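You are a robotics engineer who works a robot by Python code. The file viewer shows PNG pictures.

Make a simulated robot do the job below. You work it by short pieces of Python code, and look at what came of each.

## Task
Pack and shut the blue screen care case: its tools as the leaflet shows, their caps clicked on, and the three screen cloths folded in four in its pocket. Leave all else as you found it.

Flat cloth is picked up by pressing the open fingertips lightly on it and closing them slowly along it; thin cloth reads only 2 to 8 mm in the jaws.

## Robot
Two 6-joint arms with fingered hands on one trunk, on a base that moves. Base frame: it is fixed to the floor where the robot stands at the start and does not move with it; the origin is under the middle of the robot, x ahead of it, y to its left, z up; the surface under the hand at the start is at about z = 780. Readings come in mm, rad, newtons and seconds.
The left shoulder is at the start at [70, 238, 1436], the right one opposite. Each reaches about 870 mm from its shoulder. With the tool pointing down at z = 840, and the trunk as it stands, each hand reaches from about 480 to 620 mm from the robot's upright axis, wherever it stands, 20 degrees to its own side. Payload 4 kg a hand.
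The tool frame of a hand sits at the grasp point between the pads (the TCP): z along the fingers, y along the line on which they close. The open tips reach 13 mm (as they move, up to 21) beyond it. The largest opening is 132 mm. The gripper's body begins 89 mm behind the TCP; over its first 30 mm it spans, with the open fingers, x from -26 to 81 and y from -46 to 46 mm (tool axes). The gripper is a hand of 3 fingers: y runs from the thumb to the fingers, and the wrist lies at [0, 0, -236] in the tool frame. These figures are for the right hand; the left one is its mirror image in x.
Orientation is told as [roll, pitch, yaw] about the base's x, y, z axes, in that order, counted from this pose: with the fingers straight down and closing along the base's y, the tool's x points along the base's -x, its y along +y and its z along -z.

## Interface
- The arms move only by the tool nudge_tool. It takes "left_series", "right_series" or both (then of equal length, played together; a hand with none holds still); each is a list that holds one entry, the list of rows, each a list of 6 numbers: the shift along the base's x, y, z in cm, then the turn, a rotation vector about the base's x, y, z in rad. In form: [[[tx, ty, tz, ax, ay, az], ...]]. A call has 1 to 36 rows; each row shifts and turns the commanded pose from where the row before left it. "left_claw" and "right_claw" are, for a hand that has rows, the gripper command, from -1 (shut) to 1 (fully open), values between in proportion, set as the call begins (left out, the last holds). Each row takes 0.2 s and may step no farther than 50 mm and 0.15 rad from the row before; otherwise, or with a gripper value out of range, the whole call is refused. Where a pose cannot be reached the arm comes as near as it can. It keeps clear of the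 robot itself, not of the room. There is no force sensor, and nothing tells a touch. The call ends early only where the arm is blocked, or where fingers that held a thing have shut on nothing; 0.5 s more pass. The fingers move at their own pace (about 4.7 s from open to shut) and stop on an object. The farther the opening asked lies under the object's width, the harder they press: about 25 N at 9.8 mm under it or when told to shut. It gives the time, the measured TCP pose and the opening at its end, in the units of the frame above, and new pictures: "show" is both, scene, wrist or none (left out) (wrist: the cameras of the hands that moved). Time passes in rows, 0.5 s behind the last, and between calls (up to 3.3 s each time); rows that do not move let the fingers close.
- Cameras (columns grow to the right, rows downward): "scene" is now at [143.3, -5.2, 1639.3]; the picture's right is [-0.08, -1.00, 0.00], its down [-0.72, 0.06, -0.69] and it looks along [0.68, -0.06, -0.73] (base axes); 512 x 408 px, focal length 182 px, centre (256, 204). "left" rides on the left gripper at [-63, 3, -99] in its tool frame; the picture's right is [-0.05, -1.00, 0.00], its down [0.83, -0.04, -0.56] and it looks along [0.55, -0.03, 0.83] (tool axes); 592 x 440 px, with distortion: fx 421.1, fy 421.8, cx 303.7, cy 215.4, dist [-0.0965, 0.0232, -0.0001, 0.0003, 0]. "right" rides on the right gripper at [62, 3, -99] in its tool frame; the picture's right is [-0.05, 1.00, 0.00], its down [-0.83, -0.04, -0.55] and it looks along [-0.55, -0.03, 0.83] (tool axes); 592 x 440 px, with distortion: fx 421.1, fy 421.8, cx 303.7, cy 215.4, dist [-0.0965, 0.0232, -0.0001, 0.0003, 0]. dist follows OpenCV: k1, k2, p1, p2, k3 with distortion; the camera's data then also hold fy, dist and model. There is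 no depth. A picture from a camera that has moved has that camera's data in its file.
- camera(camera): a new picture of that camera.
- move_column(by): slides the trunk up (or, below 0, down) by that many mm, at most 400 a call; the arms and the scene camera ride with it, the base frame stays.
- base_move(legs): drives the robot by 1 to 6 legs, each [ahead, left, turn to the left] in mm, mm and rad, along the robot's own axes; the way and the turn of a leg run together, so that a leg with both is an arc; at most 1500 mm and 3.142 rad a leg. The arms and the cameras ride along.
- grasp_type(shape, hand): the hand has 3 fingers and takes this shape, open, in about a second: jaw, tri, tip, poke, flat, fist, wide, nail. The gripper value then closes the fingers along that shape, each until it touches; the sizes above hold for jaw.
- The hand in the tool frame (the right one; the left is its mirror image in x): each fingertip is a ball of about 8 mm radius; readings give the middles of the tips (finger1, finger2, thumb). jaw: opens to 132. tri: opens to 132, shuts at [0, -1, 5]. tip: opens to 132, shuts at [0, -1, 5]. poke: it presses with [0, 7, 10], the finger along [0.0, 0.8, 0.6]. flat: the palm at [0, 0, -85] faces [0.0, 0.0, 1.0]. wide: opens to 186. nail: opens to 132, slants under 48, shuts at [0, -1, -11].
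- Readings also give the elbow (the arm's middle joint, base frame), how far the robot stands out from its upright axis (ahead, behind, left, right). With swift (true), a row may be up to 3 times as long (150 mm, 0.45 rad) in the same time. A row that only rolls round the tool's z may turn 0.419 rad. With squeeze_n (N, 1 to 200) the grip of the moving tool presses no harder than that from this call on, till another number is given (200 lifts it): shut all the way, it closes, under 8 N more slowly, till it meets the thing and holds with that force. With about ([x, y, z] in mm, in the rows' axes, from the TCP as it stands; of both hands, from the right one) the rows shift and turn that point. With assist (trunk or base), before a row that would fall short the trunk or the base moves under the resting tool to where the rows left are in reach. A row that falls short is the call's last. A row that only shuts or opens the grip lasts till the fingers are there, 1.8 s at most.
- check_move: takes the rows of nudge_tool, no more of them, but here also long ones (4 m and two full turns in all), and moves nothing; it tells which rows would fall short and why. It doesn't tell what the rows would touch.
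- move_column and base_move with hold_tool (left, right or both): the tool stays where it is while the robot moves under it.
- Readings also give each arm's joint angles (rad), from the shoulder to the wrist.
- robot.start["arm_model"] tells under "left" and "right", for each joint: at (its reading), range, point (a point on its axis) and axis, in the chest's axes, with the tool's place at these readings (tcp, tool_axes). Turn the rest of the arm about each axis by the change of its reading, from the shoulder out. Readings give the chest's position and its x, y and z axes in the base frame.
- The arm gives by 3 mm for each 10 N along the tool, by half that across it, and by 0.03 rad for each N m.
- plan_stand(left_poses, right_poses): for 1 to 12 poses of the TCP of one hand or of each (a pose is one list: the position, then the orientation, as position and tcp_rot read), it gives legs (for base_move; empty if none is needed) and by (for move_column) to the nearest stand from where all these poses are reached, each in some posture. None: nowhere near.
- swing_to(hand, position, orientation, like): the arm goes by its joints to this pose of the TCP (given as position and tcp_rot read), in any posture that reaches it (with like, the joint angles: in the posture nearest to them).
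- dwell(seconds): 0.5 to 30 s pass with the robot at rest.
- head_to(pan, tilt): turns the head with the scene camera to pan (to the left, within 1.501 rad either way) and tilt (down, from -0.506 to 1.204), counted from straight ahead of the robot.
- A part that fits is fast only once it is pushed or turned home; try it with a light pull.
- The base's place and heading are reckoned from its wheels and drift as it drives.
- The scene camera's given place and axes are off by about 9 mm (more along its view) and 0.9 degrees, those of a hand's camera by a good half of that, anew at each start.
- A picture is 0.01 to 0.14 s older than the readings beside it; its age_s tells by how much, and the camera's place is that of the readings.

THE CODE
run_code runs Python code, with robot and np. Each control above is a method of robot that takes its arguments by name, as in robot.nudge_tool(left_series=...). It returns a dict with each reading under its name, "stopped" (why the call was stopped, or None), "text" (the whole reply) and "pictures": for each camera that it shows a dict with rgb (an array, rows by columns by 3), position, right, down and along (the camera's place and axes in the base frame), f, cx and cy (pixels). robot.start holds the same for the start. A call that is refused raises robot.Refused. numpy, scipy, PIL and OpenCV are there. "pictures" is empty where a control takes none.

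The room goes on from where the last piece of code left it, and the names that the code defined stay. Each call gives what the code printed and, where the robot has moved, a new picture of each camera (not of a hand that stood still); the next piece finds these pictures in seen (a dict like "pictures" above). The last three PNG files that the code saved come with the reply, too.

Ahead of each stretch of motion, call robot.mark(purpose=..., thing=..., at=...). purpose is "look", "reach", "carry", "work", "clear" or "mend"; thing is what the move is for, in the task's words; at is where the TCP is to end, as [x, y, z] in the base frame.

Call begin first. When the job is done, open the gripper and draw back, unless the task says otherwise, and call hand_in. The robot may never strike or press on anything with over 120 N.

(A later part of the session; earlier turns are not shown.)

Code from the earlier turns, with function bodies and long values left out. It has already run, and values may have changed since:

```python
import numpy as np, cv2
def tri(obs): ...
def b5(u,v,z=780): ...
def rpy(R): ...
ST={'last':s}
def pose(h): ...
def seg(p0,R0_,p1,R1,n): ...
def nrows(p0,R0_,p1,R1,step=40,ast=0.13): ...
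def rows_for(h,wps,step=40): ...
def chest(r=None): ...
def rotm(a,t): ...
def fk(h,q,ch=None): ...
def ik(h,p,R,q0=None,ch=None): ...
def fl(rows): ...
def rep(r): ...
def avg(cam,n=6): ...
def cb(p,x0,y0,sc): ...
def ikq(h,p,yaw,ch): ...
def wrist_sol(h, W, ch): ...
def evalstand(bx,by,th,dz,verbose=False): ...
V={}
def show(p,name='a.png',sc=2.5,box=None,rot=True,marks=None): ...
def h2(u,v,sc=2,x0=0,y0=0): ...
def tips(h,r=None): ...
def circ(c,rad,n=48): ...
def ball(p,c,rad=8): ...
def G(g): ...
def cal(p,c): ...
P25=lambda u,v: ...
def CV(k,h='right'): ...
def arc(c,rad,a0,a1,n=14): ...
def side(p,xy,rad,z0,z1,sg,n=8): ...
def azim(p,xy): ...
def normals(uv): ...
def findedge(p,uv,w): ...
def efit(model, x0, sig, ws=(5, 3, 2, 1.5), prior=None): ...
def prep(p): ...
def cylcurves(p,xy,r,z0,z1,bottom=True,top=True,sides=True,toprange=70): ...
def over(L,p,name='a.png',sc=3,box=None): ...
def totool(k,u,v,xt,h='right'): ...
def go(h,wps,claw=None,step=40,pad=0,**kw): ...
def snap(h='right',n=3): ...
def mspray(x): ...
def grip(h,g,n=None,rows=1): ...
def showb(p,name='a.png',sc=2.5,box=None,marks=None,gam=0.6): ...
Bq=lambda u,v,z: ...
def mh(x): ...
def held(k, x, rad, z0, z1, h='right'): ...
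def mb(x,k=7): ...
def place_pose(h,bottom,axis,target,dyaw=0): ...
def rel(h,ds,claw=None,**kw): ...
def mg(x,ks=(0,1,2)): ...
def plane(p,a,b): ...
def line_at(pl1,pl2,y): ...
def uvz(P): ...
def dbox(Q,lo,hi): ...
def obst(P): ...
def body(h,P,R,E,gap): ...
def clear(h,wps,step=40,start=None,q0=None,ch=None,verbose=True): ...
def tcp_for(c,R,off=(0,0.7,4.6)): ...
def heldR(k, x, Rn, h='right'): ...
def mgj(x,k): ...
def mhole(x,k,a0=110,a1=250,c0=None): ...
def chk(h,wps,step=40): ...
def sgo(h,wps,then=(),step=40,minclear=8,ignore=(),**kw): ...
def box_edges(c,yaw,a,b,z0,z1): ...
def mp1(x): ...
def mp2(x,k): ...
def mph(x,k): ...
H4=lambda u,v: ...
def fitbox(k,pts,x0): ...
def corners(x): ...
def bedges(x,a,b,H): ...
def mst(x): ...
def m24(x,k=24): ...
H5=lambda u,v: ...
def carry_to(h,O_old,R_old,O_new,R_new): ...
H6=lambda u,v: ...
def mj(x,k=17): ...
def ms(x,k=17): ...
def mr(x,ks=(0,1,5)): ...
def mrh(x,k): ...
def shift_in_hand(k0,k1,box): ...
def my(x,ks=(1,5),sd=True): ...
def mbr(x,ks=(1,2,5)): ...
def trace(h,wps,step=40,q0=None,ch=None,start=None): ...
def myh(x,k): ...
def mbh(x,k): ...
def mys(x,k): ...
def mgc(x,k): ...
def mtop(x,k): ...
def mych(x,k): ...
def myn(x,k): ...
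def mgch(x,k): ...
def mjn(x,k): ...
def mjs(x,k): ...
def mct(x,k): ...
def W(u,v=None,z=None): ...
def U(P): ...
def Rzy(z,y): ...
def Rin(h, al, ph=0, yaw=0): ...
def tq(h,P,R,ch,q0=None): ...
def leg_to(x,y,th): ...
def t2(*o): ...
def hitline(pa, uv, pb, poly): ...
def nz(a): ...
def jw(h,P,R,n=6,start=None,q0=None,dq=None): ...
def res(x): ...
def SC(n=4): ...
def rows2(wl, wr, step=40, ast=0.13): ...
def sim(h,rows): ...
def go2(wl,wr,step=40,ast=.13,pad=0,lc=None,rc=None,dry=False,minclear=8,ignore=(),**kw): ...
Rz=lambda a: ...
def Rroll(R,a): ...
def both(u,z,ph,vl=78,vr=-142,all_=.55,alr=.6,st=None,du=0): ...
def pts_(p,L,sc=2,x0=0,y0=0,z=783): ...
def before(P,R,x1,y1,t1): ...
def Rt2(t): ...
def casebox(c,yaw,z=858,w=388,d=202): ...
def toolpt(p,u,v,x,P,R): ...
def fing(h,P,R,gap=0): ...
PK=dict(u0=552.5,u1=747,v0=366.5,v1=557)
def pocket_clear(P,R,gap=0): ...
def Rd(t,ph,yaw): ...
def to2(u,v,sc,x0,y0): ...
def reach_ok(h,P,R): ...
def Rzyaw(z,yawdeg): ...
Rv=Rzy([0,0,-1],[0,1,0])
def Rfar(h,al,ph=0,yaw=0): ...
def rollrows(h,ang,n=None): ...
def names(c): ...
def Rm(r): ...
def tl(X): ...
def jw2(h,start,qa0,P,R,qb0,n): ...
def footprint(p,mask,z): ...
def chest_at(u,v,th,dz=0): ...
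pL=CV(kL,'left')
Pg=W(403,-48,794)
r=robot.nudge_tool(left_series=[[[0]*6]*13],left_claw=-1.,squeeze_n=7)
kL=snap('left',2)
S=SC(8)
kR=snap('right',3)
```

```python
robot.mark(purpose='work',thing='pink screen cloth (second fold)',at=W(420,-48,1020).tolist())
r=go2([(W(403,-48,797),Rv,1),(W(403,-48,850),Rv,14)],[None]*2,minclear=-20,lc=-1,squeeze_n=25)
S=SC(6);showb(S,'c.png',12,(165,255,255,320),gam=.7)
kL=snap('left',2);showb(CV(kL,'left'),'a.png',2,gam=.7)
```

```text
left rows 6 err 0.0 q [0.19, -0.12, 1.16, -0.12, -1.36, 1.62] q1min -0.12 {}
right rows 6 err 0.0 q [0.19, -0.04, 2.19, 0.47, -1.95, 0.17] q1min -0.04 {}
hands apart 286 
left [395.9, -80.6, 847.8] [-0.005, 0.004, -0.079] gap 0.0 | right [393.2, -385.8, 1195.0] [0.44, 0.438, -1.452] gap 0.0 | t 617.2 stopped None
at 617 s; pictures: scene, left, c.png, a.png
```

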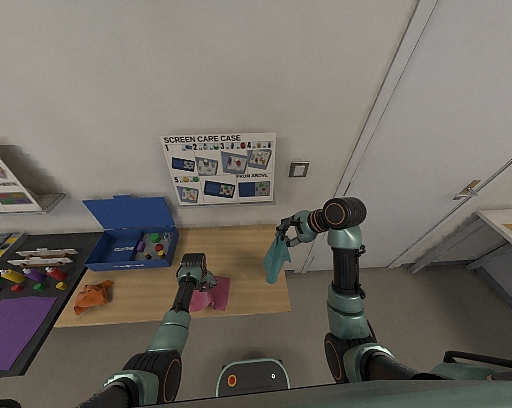

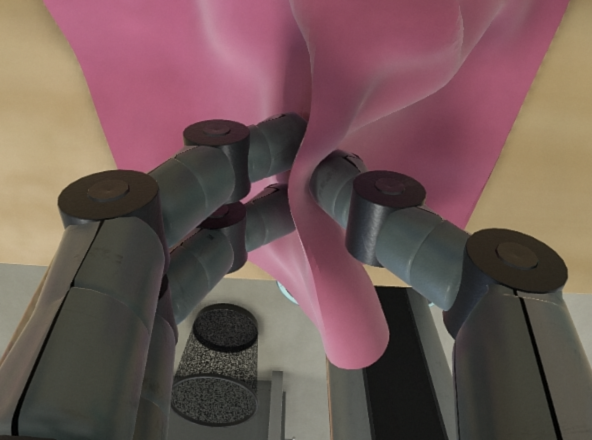

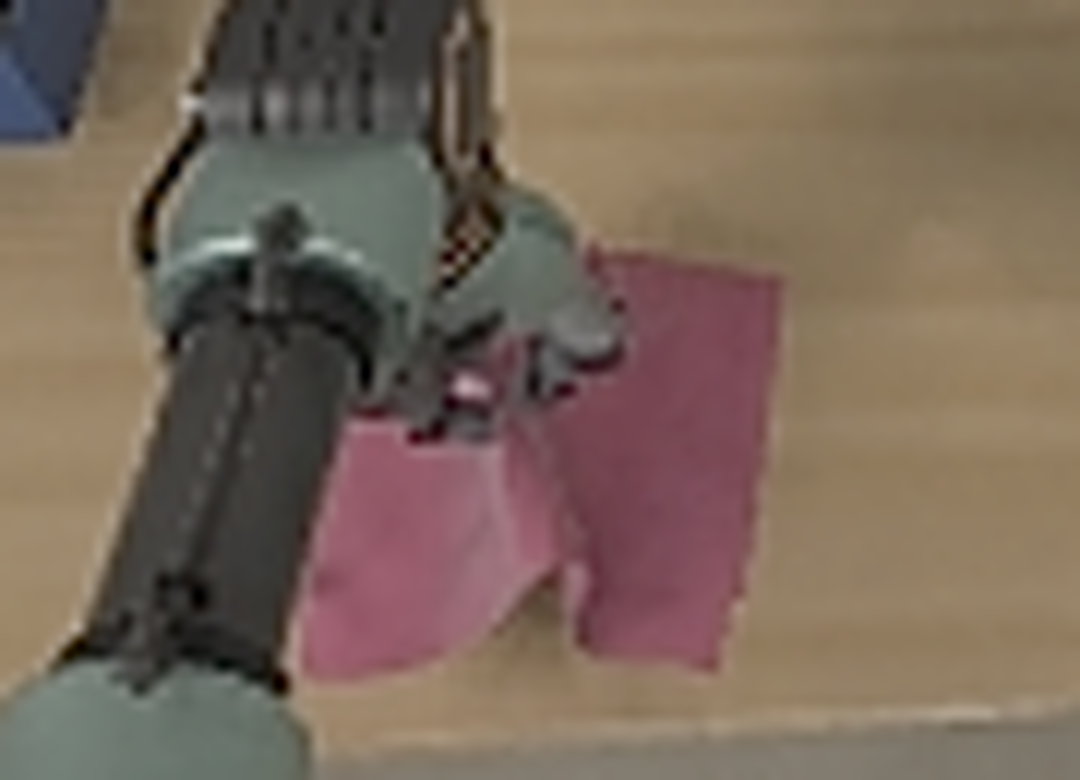

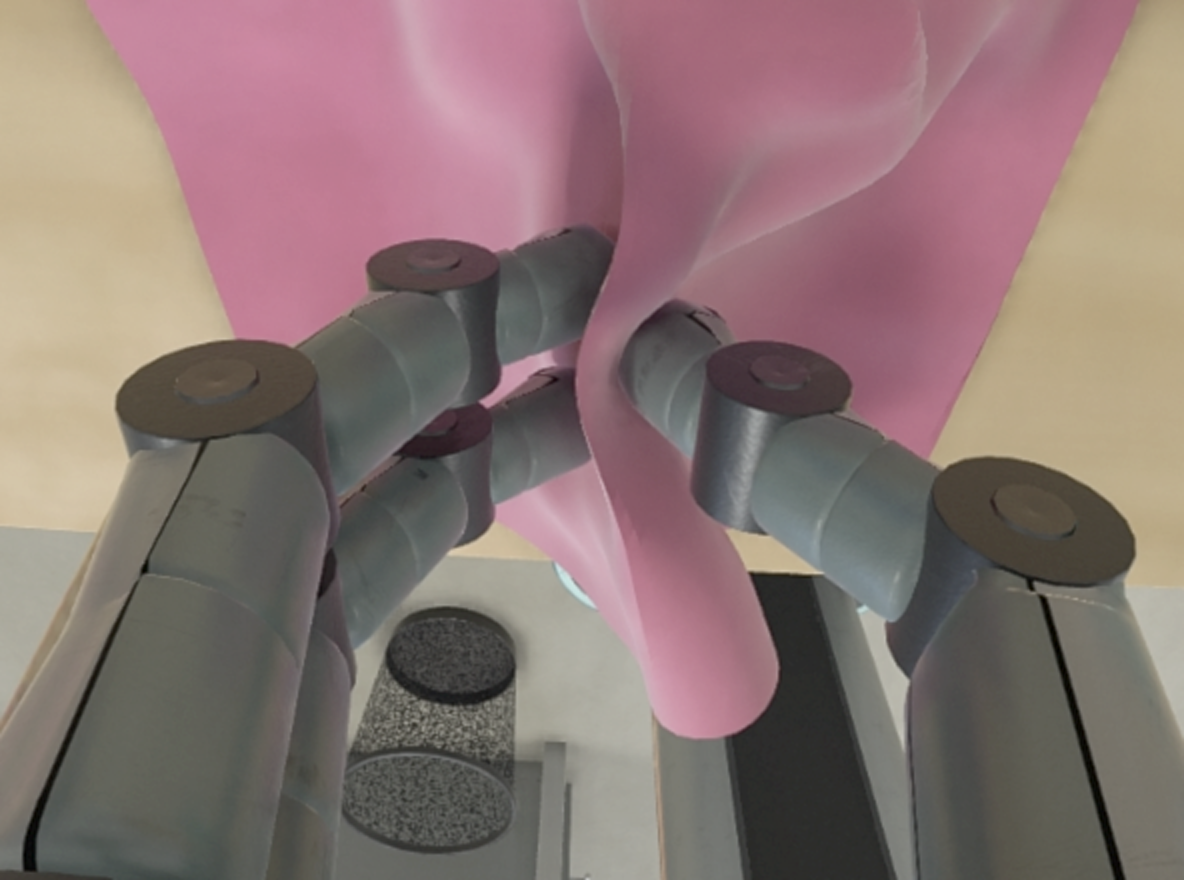

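```python
qs=np.array(ST['last']['left_joint angles'])
for st in [(105,195,-.19),(125,215,-.19),(125,235,-.19),(115,215,-.25)]:
  for dz in (0,-25,-50):
    ch=chest_at(*st,dz)
    print(st,dz,[tq('left',W(654,v,z),Rt2(t),ch,[.5,.2,0,1.2,.3,-1.2,1.7]) for v,z,t in [(290,1000,.55),(499,815,.03)]])
print(ST['last']['text'][:1500])
```

```text
(105, 195, -0.19) 0 [([0.35, 0.09, 1.32, 0.64, -1.61, 1.69], np.float64(0.0)), ([0.63, 0.21, 0.31, 0.24, -0.97, 1.41], np.float64(0.0))]
(105, 195, -0.19) -25 [([0.35, 0.1, 1.4, 0.65, -1.68, 1.74], np.float64(0.0)), ([0.48, 0.23, 0.67, 0.25, -1.17, 1.47], np.float64(0.0))]
(105, 195, -0.19) -50 [([0.36, 0.1, 1.46, 0.66, -1.74, 1.78], np.float64(0.0)), ([0.42, 0.24, 0.85, 0.26, -1.29, 1.5], np.float64(0.0))]
(125, 215, -0.19) 0 [([0.29, 0.04, 1.41, 0.59, -1.63, 1.72], np.float64(0.0)), ([0.44, 0.19, 0.66, 0.22, -1.11, 1.5], np.float64(0.0))]
(125, 215, -0.19) -25 [([0.29, 0.05, 1.48, 0.6, -1.69, 1.76], np.float64(0.0)), ([0.37, 0.2, 0.85, 0.23, -1.24, 1.53], np.float64(0.0))]
(125, 215, -0.19) -50 [([0.3, 0.05, 1.55, 0.61, -1.76, 1.81], np.float64(0.0)), ([0.33, 0.21, 1.0, 0.24, -1.34, 1.55], np.float64(0.0))]
(125, 235, -0.19) 0 [([0.29, -0.01, 1.4, 0.54, -1.62, 1.73], np.float64(0.0)), ([0.43, 0.15, 0.68, 0.19, -1.12, 1.53], np.float64(0.0))]
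(125, 235, -0.19) -25 [([0.3, -0.01, 1.48, 0.55, -1.69, 1.77], np.float64(0.0)), ([0.37, 0.16, 0.87, 0.19, -1.25, 1.55], np.float64(0.0))]
(125, 235, -0.19) -50 [([0.31, -0.01, 1.54, 0.55, -1.75, 1.81], np.float64(0.0)), ([0.32, 0.18, 1.01, 0.2, -1.35, 1.57], np.float64(0.0))]
(115, 215, -0.25) 0 [([0.27, 0.12, 1.43, 0.67, -1.6, 1.76], np.float64(0.0)), ([0.41, 0.24, 0.68, 0.28, -1.12, 1.51], np.float64(0.0))]
(115, 215, -0.25) -25 [([0.27, 0.13, 1.5, 0.68, -1.66, 1.81], np.float64(0.0)), ([0.34, 0.26, 0.87, 0.29, -1.23, 1.55], np.float64(0.0))]
(115, 215, -0.25) -50 [([0.28, 0.14, 1.56, 0.69, -1.72, 1.85], np.float64(0.0)), ([0.3, 0.28, 1.01, 0.3, -1.33, 1.58], np.float64(0.0))]
clock: 617.2
left_position: [395.9, -80.6, 847.8]
left_tcp_rot: [-0.005, 0.004, -0.079]
left_finger_gap: 0.0
left_shape: jaw
left_fingertips: [[-12.1, 6.4, 6.5], [12.0, 8.2, 5.1], [0.1, -9.2, 4.3]]
left_joint angles: [0.173, -0.12, 0.0, 1.183, -0.115, -1.36, 1.618]
left_elbow: [95.0, -37.0, 1181.0]
right_position: [393.2, -385.8, 1195.0]
right_tcp_rot: [0.44, 0.438, -1.452]
right_finger_gap: 0.0
right_shape: jaw
right_fingertips: [[11.8, -0.5, 4.3], [-11.9, 2.9, 6.2], [0.0, -4.5, 3.6]]
right_joint angles: [0.187, -0.03, 0.0, 2.203, 0.487, -1.951, 0.183]
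right_elbow: [65.0, -463.0, 1180.0]
left joints allow a turn about the tool's z of: [4.538, -1.396]
right joints allow a turn about the tool's z of: [2.793, -3.142]
trunk travel left (down, up): [-935.0, 5.0]
robot x, y, heading: [-75.3, -222.4, -0.086]
stands out: [540.0, 260.0, 300.0, 290.0]
chest position: [-71.6, -223.4, 1488.8]
chest axes: [[0.9967, -0.0814, -0.0021], [0.0814, 0.9967, 0.0001], [0.0021, -0.0003, 1.0]]
head pan, tilt: [-0.086, 0.812]
at 617 s; pictures: none, as the robot has not moved
```

```python
ch=chest_at(108,205,-.22,0)
print([tq('left',W(654,v,z),Rt2(t),ch,[.5,.2,0,1.2,.3,-1.2,1.7]) for v,z,t in [(290,1000,.55),(499,815,.03)]])
robot.mark(purpose='carry',thing='pink screen cloth',at=W(654,499,815).tolist())
r=go2([(W(405,-48,900),Rt2(.05),17),(W(412,-55,950),Rt2(.22),20),(W(430,-85,1020),Rt2(.5),25)],[None]*3,minclear=-20,pad=2)
S=SC(6);showb(S,'c.png',12,(165,225,275,320),gam=.7)
kL=snap('left',2);showb(CV(kL,'left'),'a.png',2,gam=.7)
```

```text
[([0.31, 0.11, 1.37, 0.65, -1.61, 1.73], np.float64(0.0)), ([0.51, 0.23, 0.52, 0.26, -1.06, 1.46], np.float64(0.0))]
left rows 13 err 0.0 q [0.23, 0.06, 1.56, 0.57, -1.77, 1.68] q1min -0.11 {}
right rows 13 err 0.0 q [0.19, -0.04, 2.19, 0.47, -1.95, 0.18] q1min -0.04 {}
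hands apart 278 
left [422.7, -118.3, 1020.5] [-0.497, -0.002, -0.084] gap 0.0 | right [393.3, -385.5, 1194.9] [0.44, 0.438, -1.452] gap 0.0 | t 620.1 stopped None
at 621 s; pictures: scene, left, c.png, a.png
```

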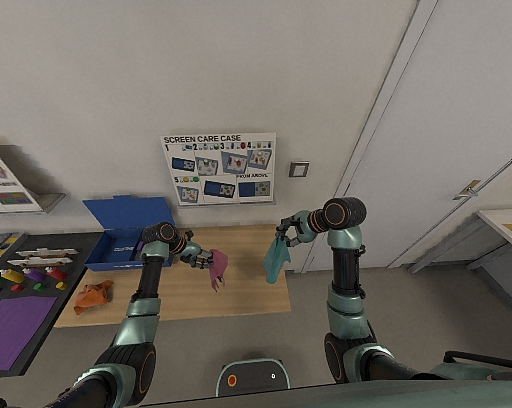

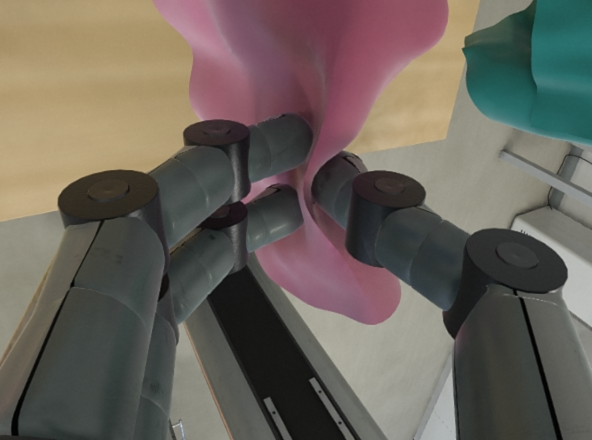

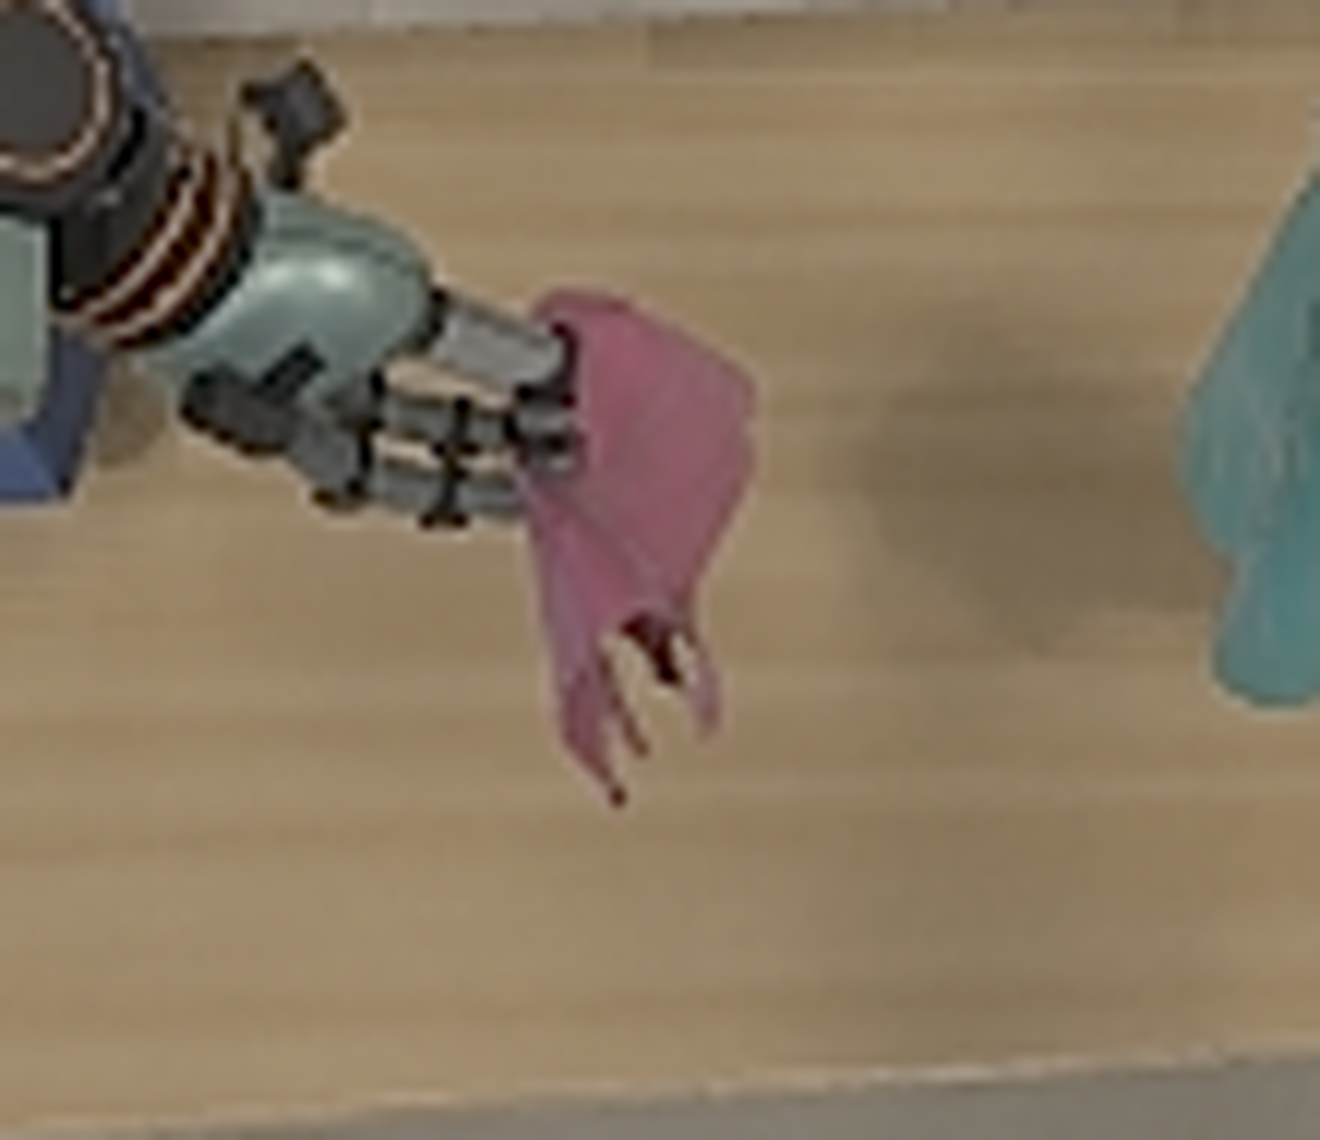

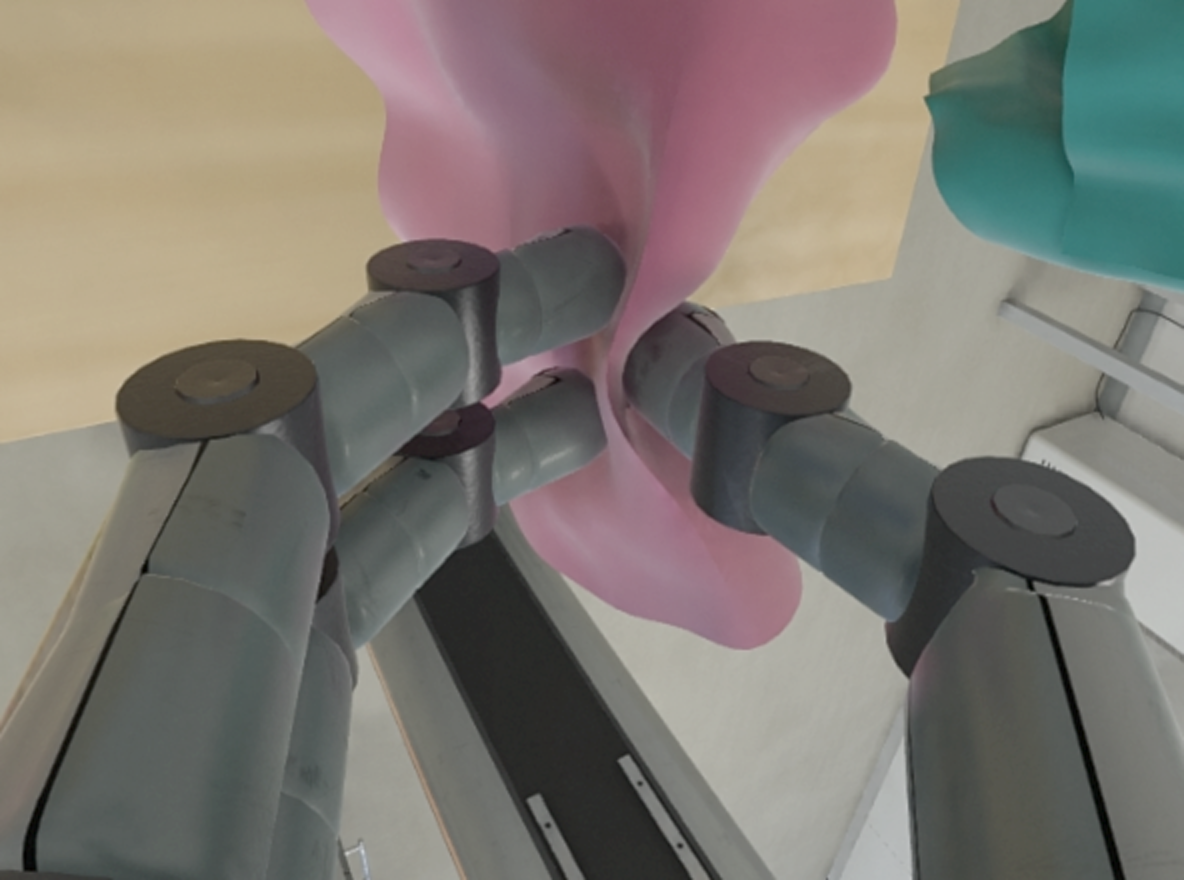

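```python
kL2=snap('left',3);S=SC(8)
showb(CV(kL2,'left'),'a.png',2,gam=.7);showb(S,'c.png',16,(195,235,245,300),gam=.7)
print(np.abs(V[kL2]['rgb'].astype(int)-V[kL]['rgb']).mean())
```

```text
3.4525555384930384
at 621 s; pictures: a.png, c.png
```

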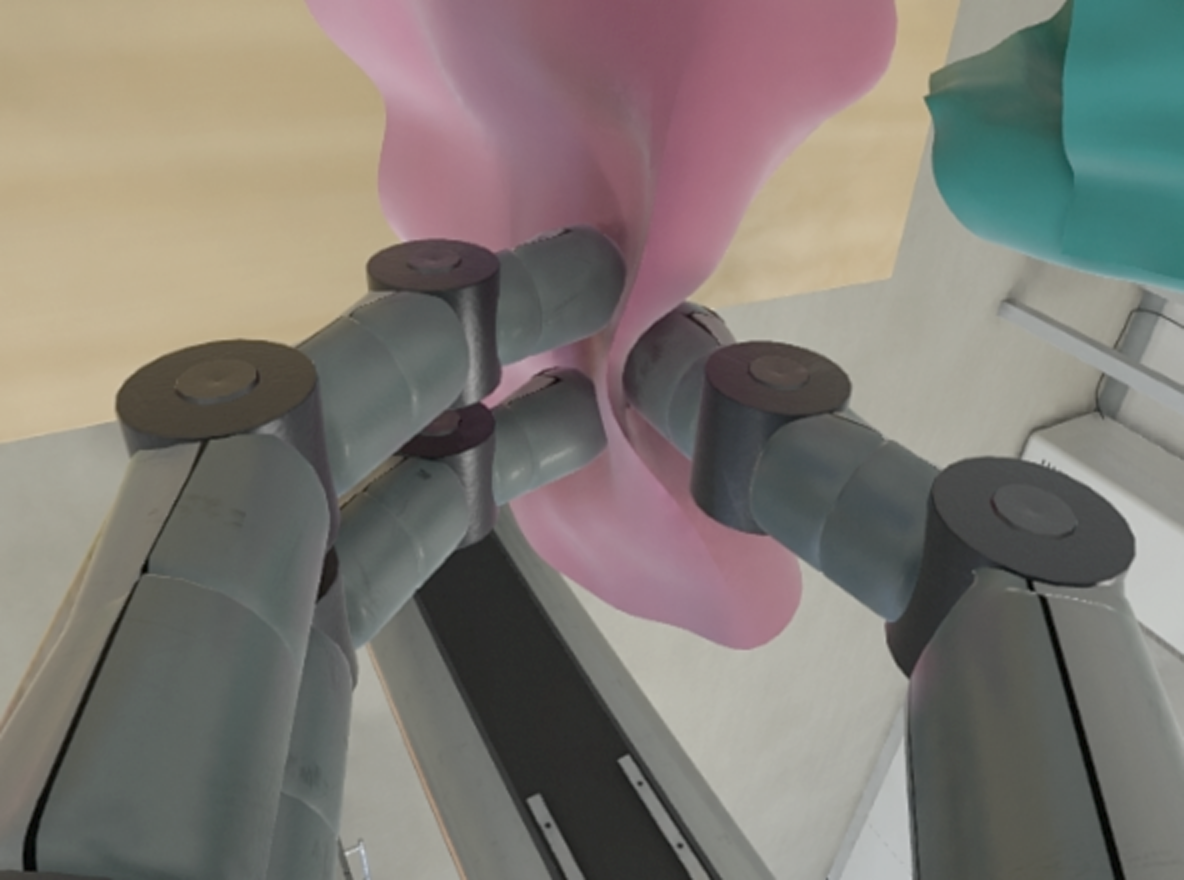

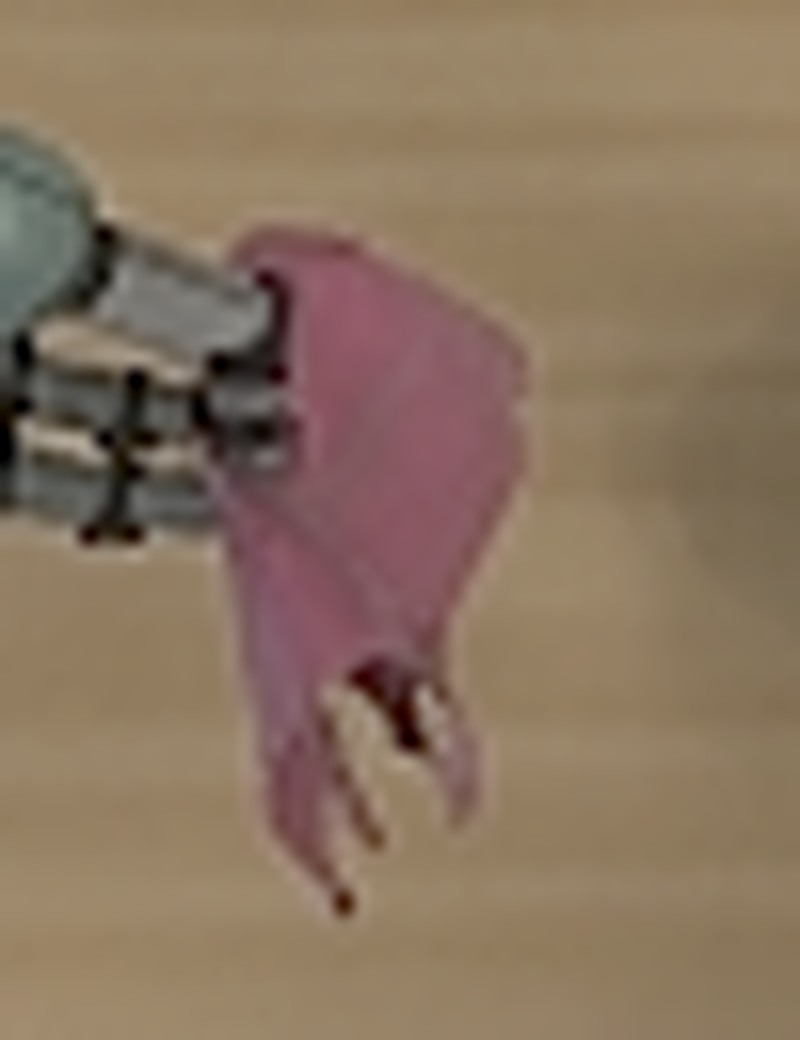

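```python
r=robot.base_move(legs=[leg_to(*W(108,205,0)[:2],-.22)]);rep(r);print(r['robot x, y, heading'],U(pose('left')[0]),U(pose('right')[0]))
kL=snap('left',3);S=SC(6)
showb(CV(kL,'left'),'a.png',2,gam=.7);showb(S,'c.png',8,(130,200,280,320),gam=.7)
```

```text
left [636.7, 234.7, 1020.8] [-0.497, -0.002, -0.222] gap 0.0 | right [571.1, -26.0, 1194.8] [0.442, 0.44, -1.59] gap 0.0 | t 624.4 stopped None
[129.8, 203.7, -0.22] [ 615.6  285.4 1020.8] [ 571.3   20.3 1194.8]
at 629 s; pictures: scene, right, left, a.png, c.png
```

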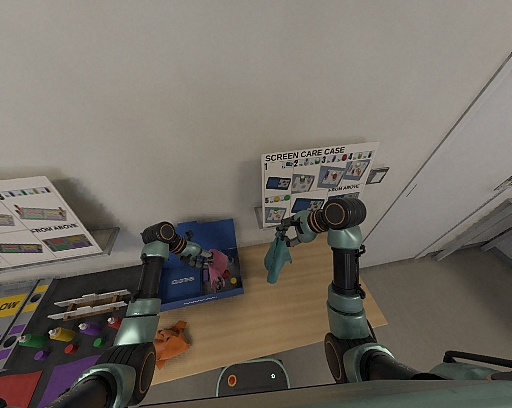

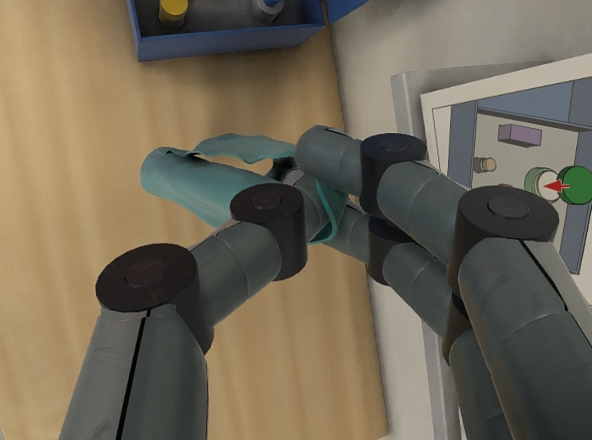

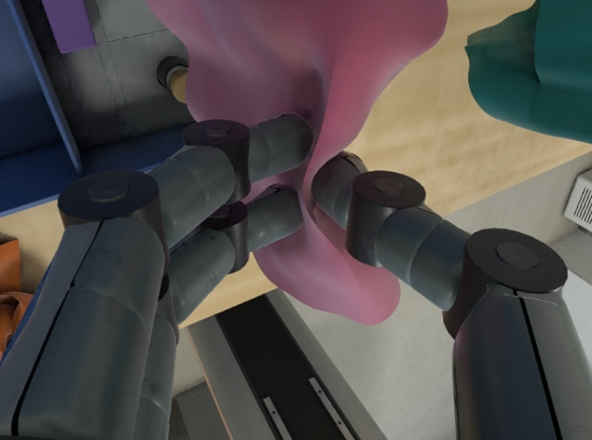

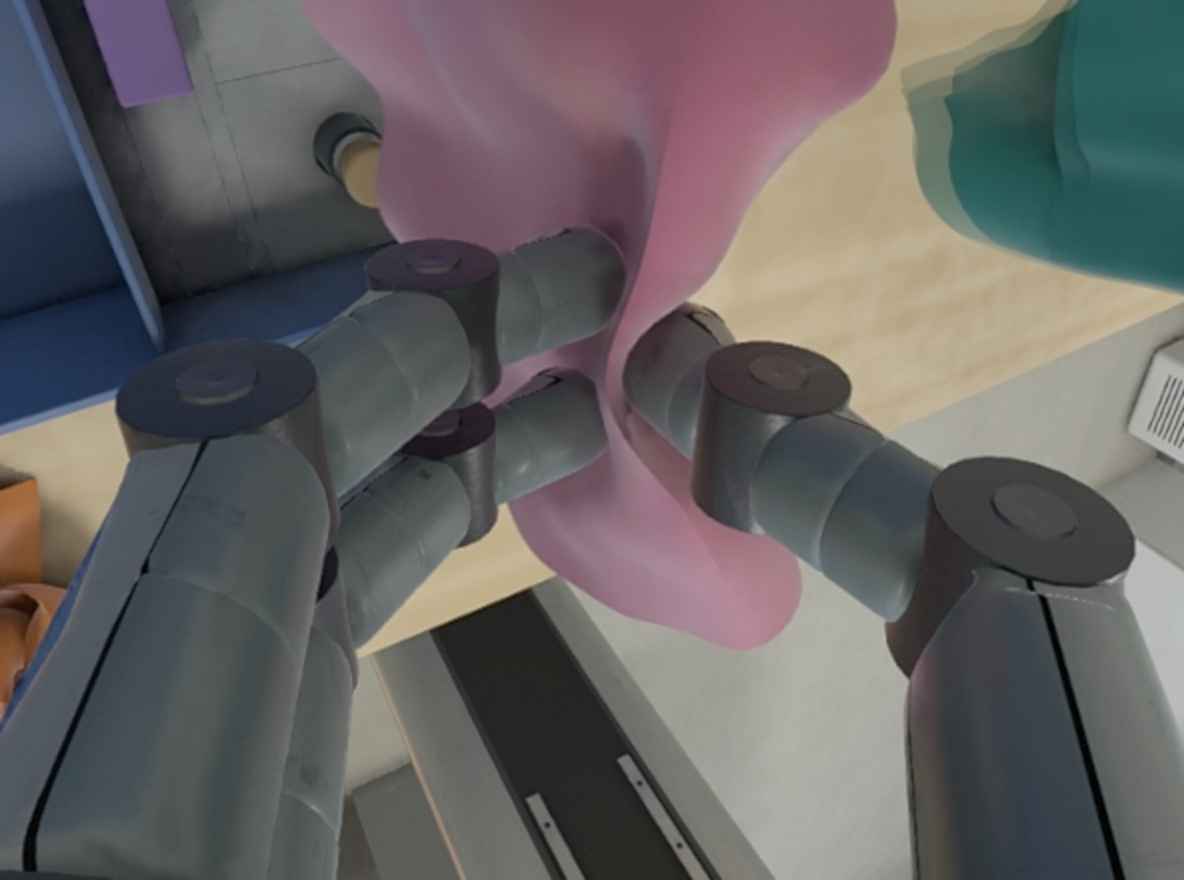

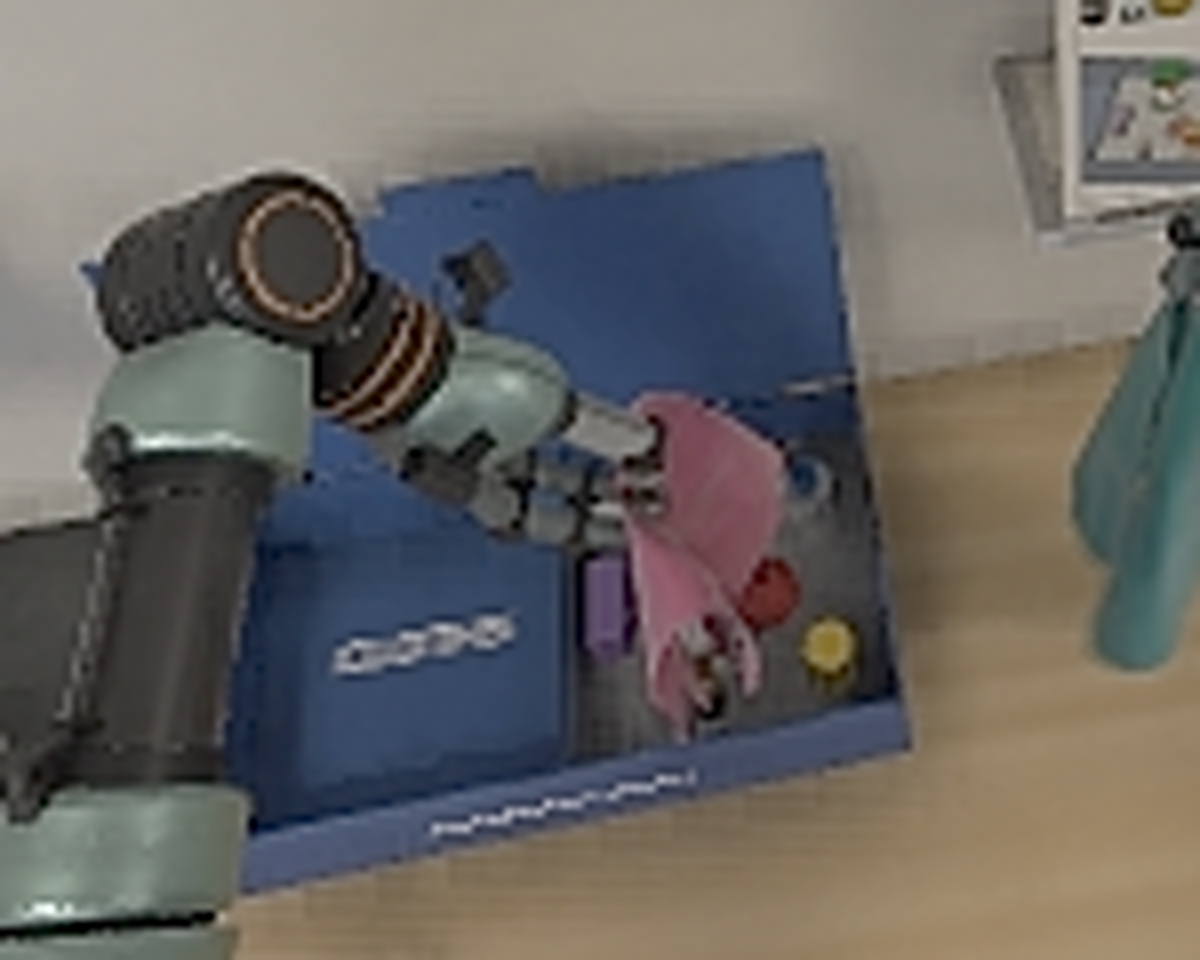

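```python
pL=CV(kL,'left')
pts_(pL,dict(div0=(162,348),div1=(32,0),div2=(100,185)),z=848)
pts_(pL,dict(rim0=(0,433),rim1=(115,400)),z=858)
pts_(S,dict(FR=(912,748),Fmid=(240,895)),8,130,200,z=780)
pts_(S,dict(FRt=(905,700),Ft=(248,835),BRt=(858,385),left=(255,520)),8,130,200,z=858)
pts_(S,dict(d0=(566,760),d1=(558,550)),8,130,200,z=848)
print(PK)
```

```text
div0 [562. 357.]; div1 [661. 353.]; div2 [614. 355.]; 
rim0 [557. 407.]; rim1 [555. 375.]; 
FR [556. 170.]; Fmid [561. 548.]; 
FRt [556. 170.]; Ft [563. 516.]; BRt [757. 167.]; left [745. 536.]; 
d0 [568. 356.]; d1 [691. 360.]; 
{'u0': 552.5, 'u1': 747, 'v0': 366.5, 'v1': 557}
at 629 s; pictures: none, as the robot has not moved
```

```python
PK0=dict(PK)
PK.update(u0=559.5,u1=754,v0=360.5,v1=551)
path=[(650,305,1000,.5),(659,335,963,.5),(660,368,918,.5),(660,404,882,.43),(660,444,852,.3),(660,476,831,.16)]
for u,v,z,t in path: print(pocket_clear(W(u,v,z),Rt2(t),0))
r=go2([(W(u,v,z),Rt2(t),18) for u,v,z,t in path],[None]*len(path),ignore=('case',),pad=1)
kL=snap('left',2);S=SC(6)
showb(CV(kL,'left'),'a.png',2,gam=.6);showb(S,'c.png',10,(140,230,250,320),gam=.6)
```

```text
{'front': 148.4, 'back': 153.9, 'div': 142.7, 'left': 238.2}
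{'front': 123.5, 'back': 119.1, 'div': 102.0, 'left': 191.8}
{'front': 95.3, 'back': 88.7, 'div': 55.9, 'left': 139.4}
{'front': 80.9, 'back': 74.1, 'div': 40.0, 'left': 93.6}
{'front': 77.5, 'back': 71.0, 'div': 57.0, 'left': 50.5}
{'front': 76.7, 'back': 70.1, 'div': 73.4, 'left': 19.7}
left rows 20 err 0.0 q [0.45, 0.24, 0.66, 0.42, -1.15, 1.43] q1min 0.08 {'lid': (18, 18, 5), 'case': (2, 19, 6)}
right rows 20 err 0.0 q [0.19, -0.04, 2.19, 0.48, -1.95, 0.18] q1min -0.04 {}
hands apart 293 
left [697.2, 422.5, 831.1] [-0.162, -0.002, -0.084] gap 0.0 | right [572.3, -24.4, 1195.0] [0.44, 0.438, -1.592] gap 0.0 | t 634.2 stopped None
at 635 s; pictures: scene, left, a.png, c.png
```

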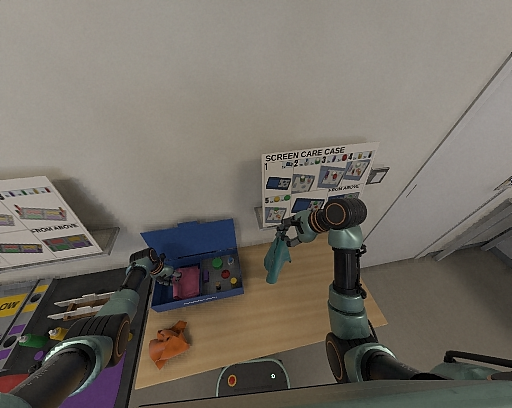

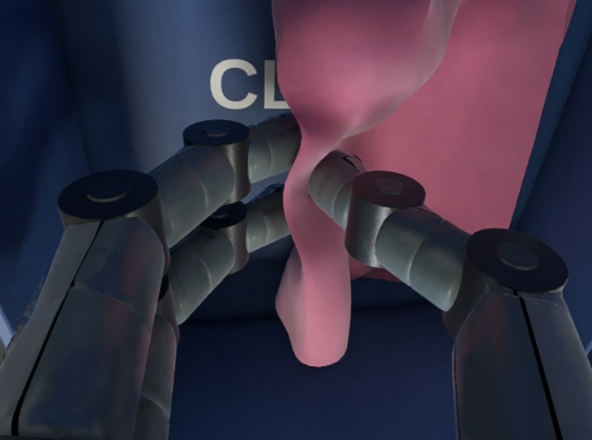

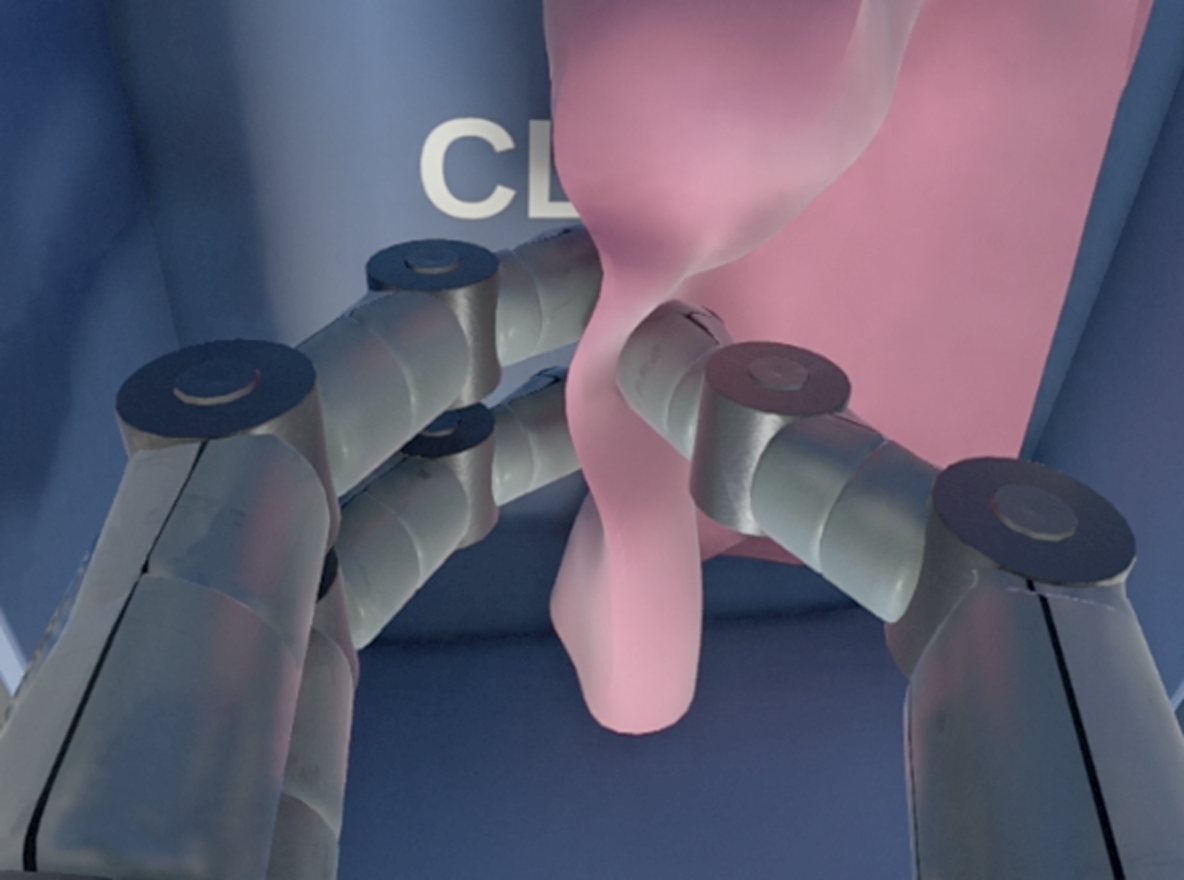

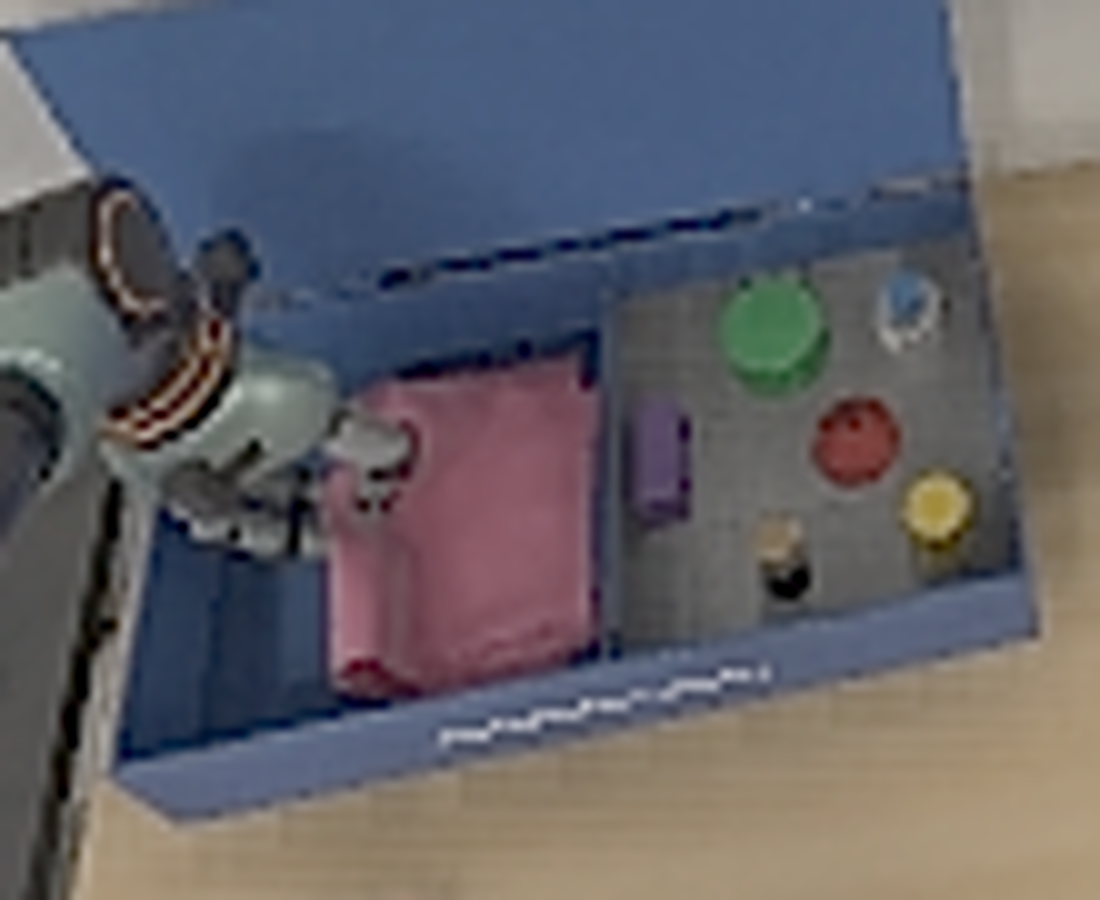

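```python
pL=CV(kL,'left');pts_(pL,dict(e0=(1020,455),e1=(1100,160),e2=(1140,0),e2b=(1152,0),near=(790,562),divfoot=(1035,455),leftfoot=(175,335)),z=787)
path=[(660,488,820,.07),(660,495,808,.02)]
for u,v,z,t in path: print(pocket_clear(W(u,v,z),Rt2(t),0),pocket_clear(W(u,v,z),Rt2(t),20))
```

```text
e0 [609. 366.]; e1 [682. 373.]; e2 [711. 375.]; e2b [711. 373.]; near [581. 421.]; divfoot [609. 362.]; leftfoot [650. 551.]; 
{'front': 76.5, 'back': 70.0, 'div': 77.6, 'left': 10.4} {'front': 76.5, 'back': 70.0, 'div': 71.8, 'left': 4.4}
{'front': 76.5, 'back': 70.0, 'div': 81.3, 'left': 5.2} {'front': 76.5, 'back': 70.0, 'div': 75.3, 'left': -0.8}
at 635 s; pictures: none, as the robot has not moved
```

```python
path=[(660,488,820,.06),(660,494,806,-.02)]
print(pocket_clear(W(660,494,806),Rt2(-.02),18))
r=go2([(W(u,v,z),Rt2(t),8) for u,v,z,t in path],[None]*len(path),ignore=('case',),pad=0)
robot.mark(purpose='clear',thing='pink screen cloth',at=W(650,480,930).tolist())
r=go2([None]*4+[(W(660,494,830),Rt2(-.02),12),(W(657,492,880),Rt2(0),25),(W(645,480,935),Rt2(.08),30)],[None]*7,ignore=('case',),lc=G(18),pad=1)
kL=snap('left',2);S=SC(6)
showb(CV(kL,'left'),'a.png',2,gam=.6);showb(S,'c.png',10,(140,230,250,320),gam=.6)
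```

```text
{'front': 76.5, 'back': 70.0, 'div': 73.3, 'left': 2.4}
left rows 4 err 0.0 q [0.53, 0.19, 0.48, 0.17, -1.02, 1.53] q1min 0.19 {'lid': (16, 3, 5), 'case': (-15, 3, 8)}
right rows 4 err 0.0 q [0.19, -0.03, 2.19, 0.48, -1.95, 0.18] q1min -0.03 {}
hands apart 373 
left [698.7, 439.0, 806.0] [0.023, 0.003, -0.073] gap 0.0 | right [571.8, -24.1, 1194.9] [0.44, 0.438, -1.59] gap 0.0 | t 636.3 stopped None
left rows 13 err 0.0 q [0.24, 0.29, 1.33, 0.36, -1.57, 1.64] q1min 0.18 {'lid': (15, 3, 5), 'case': (-15, 3, 8)}
right rows 13 err 0.0 q [0.19, -0.03, 2.19, 0.48, -1.95, 0.18] q1min -0.03 {}
hands apart 370 
left [680.6, 425.9, 934.7] [-0.084, -0.003, -0.084] gap 18.9 | right [572.3, -23.9, 1194.9] [0.44, 0.438, -1.59] gap 0.0 | t 640.4 stopped None
at 641 s; pictures: scene, left, a.png, c.png
```

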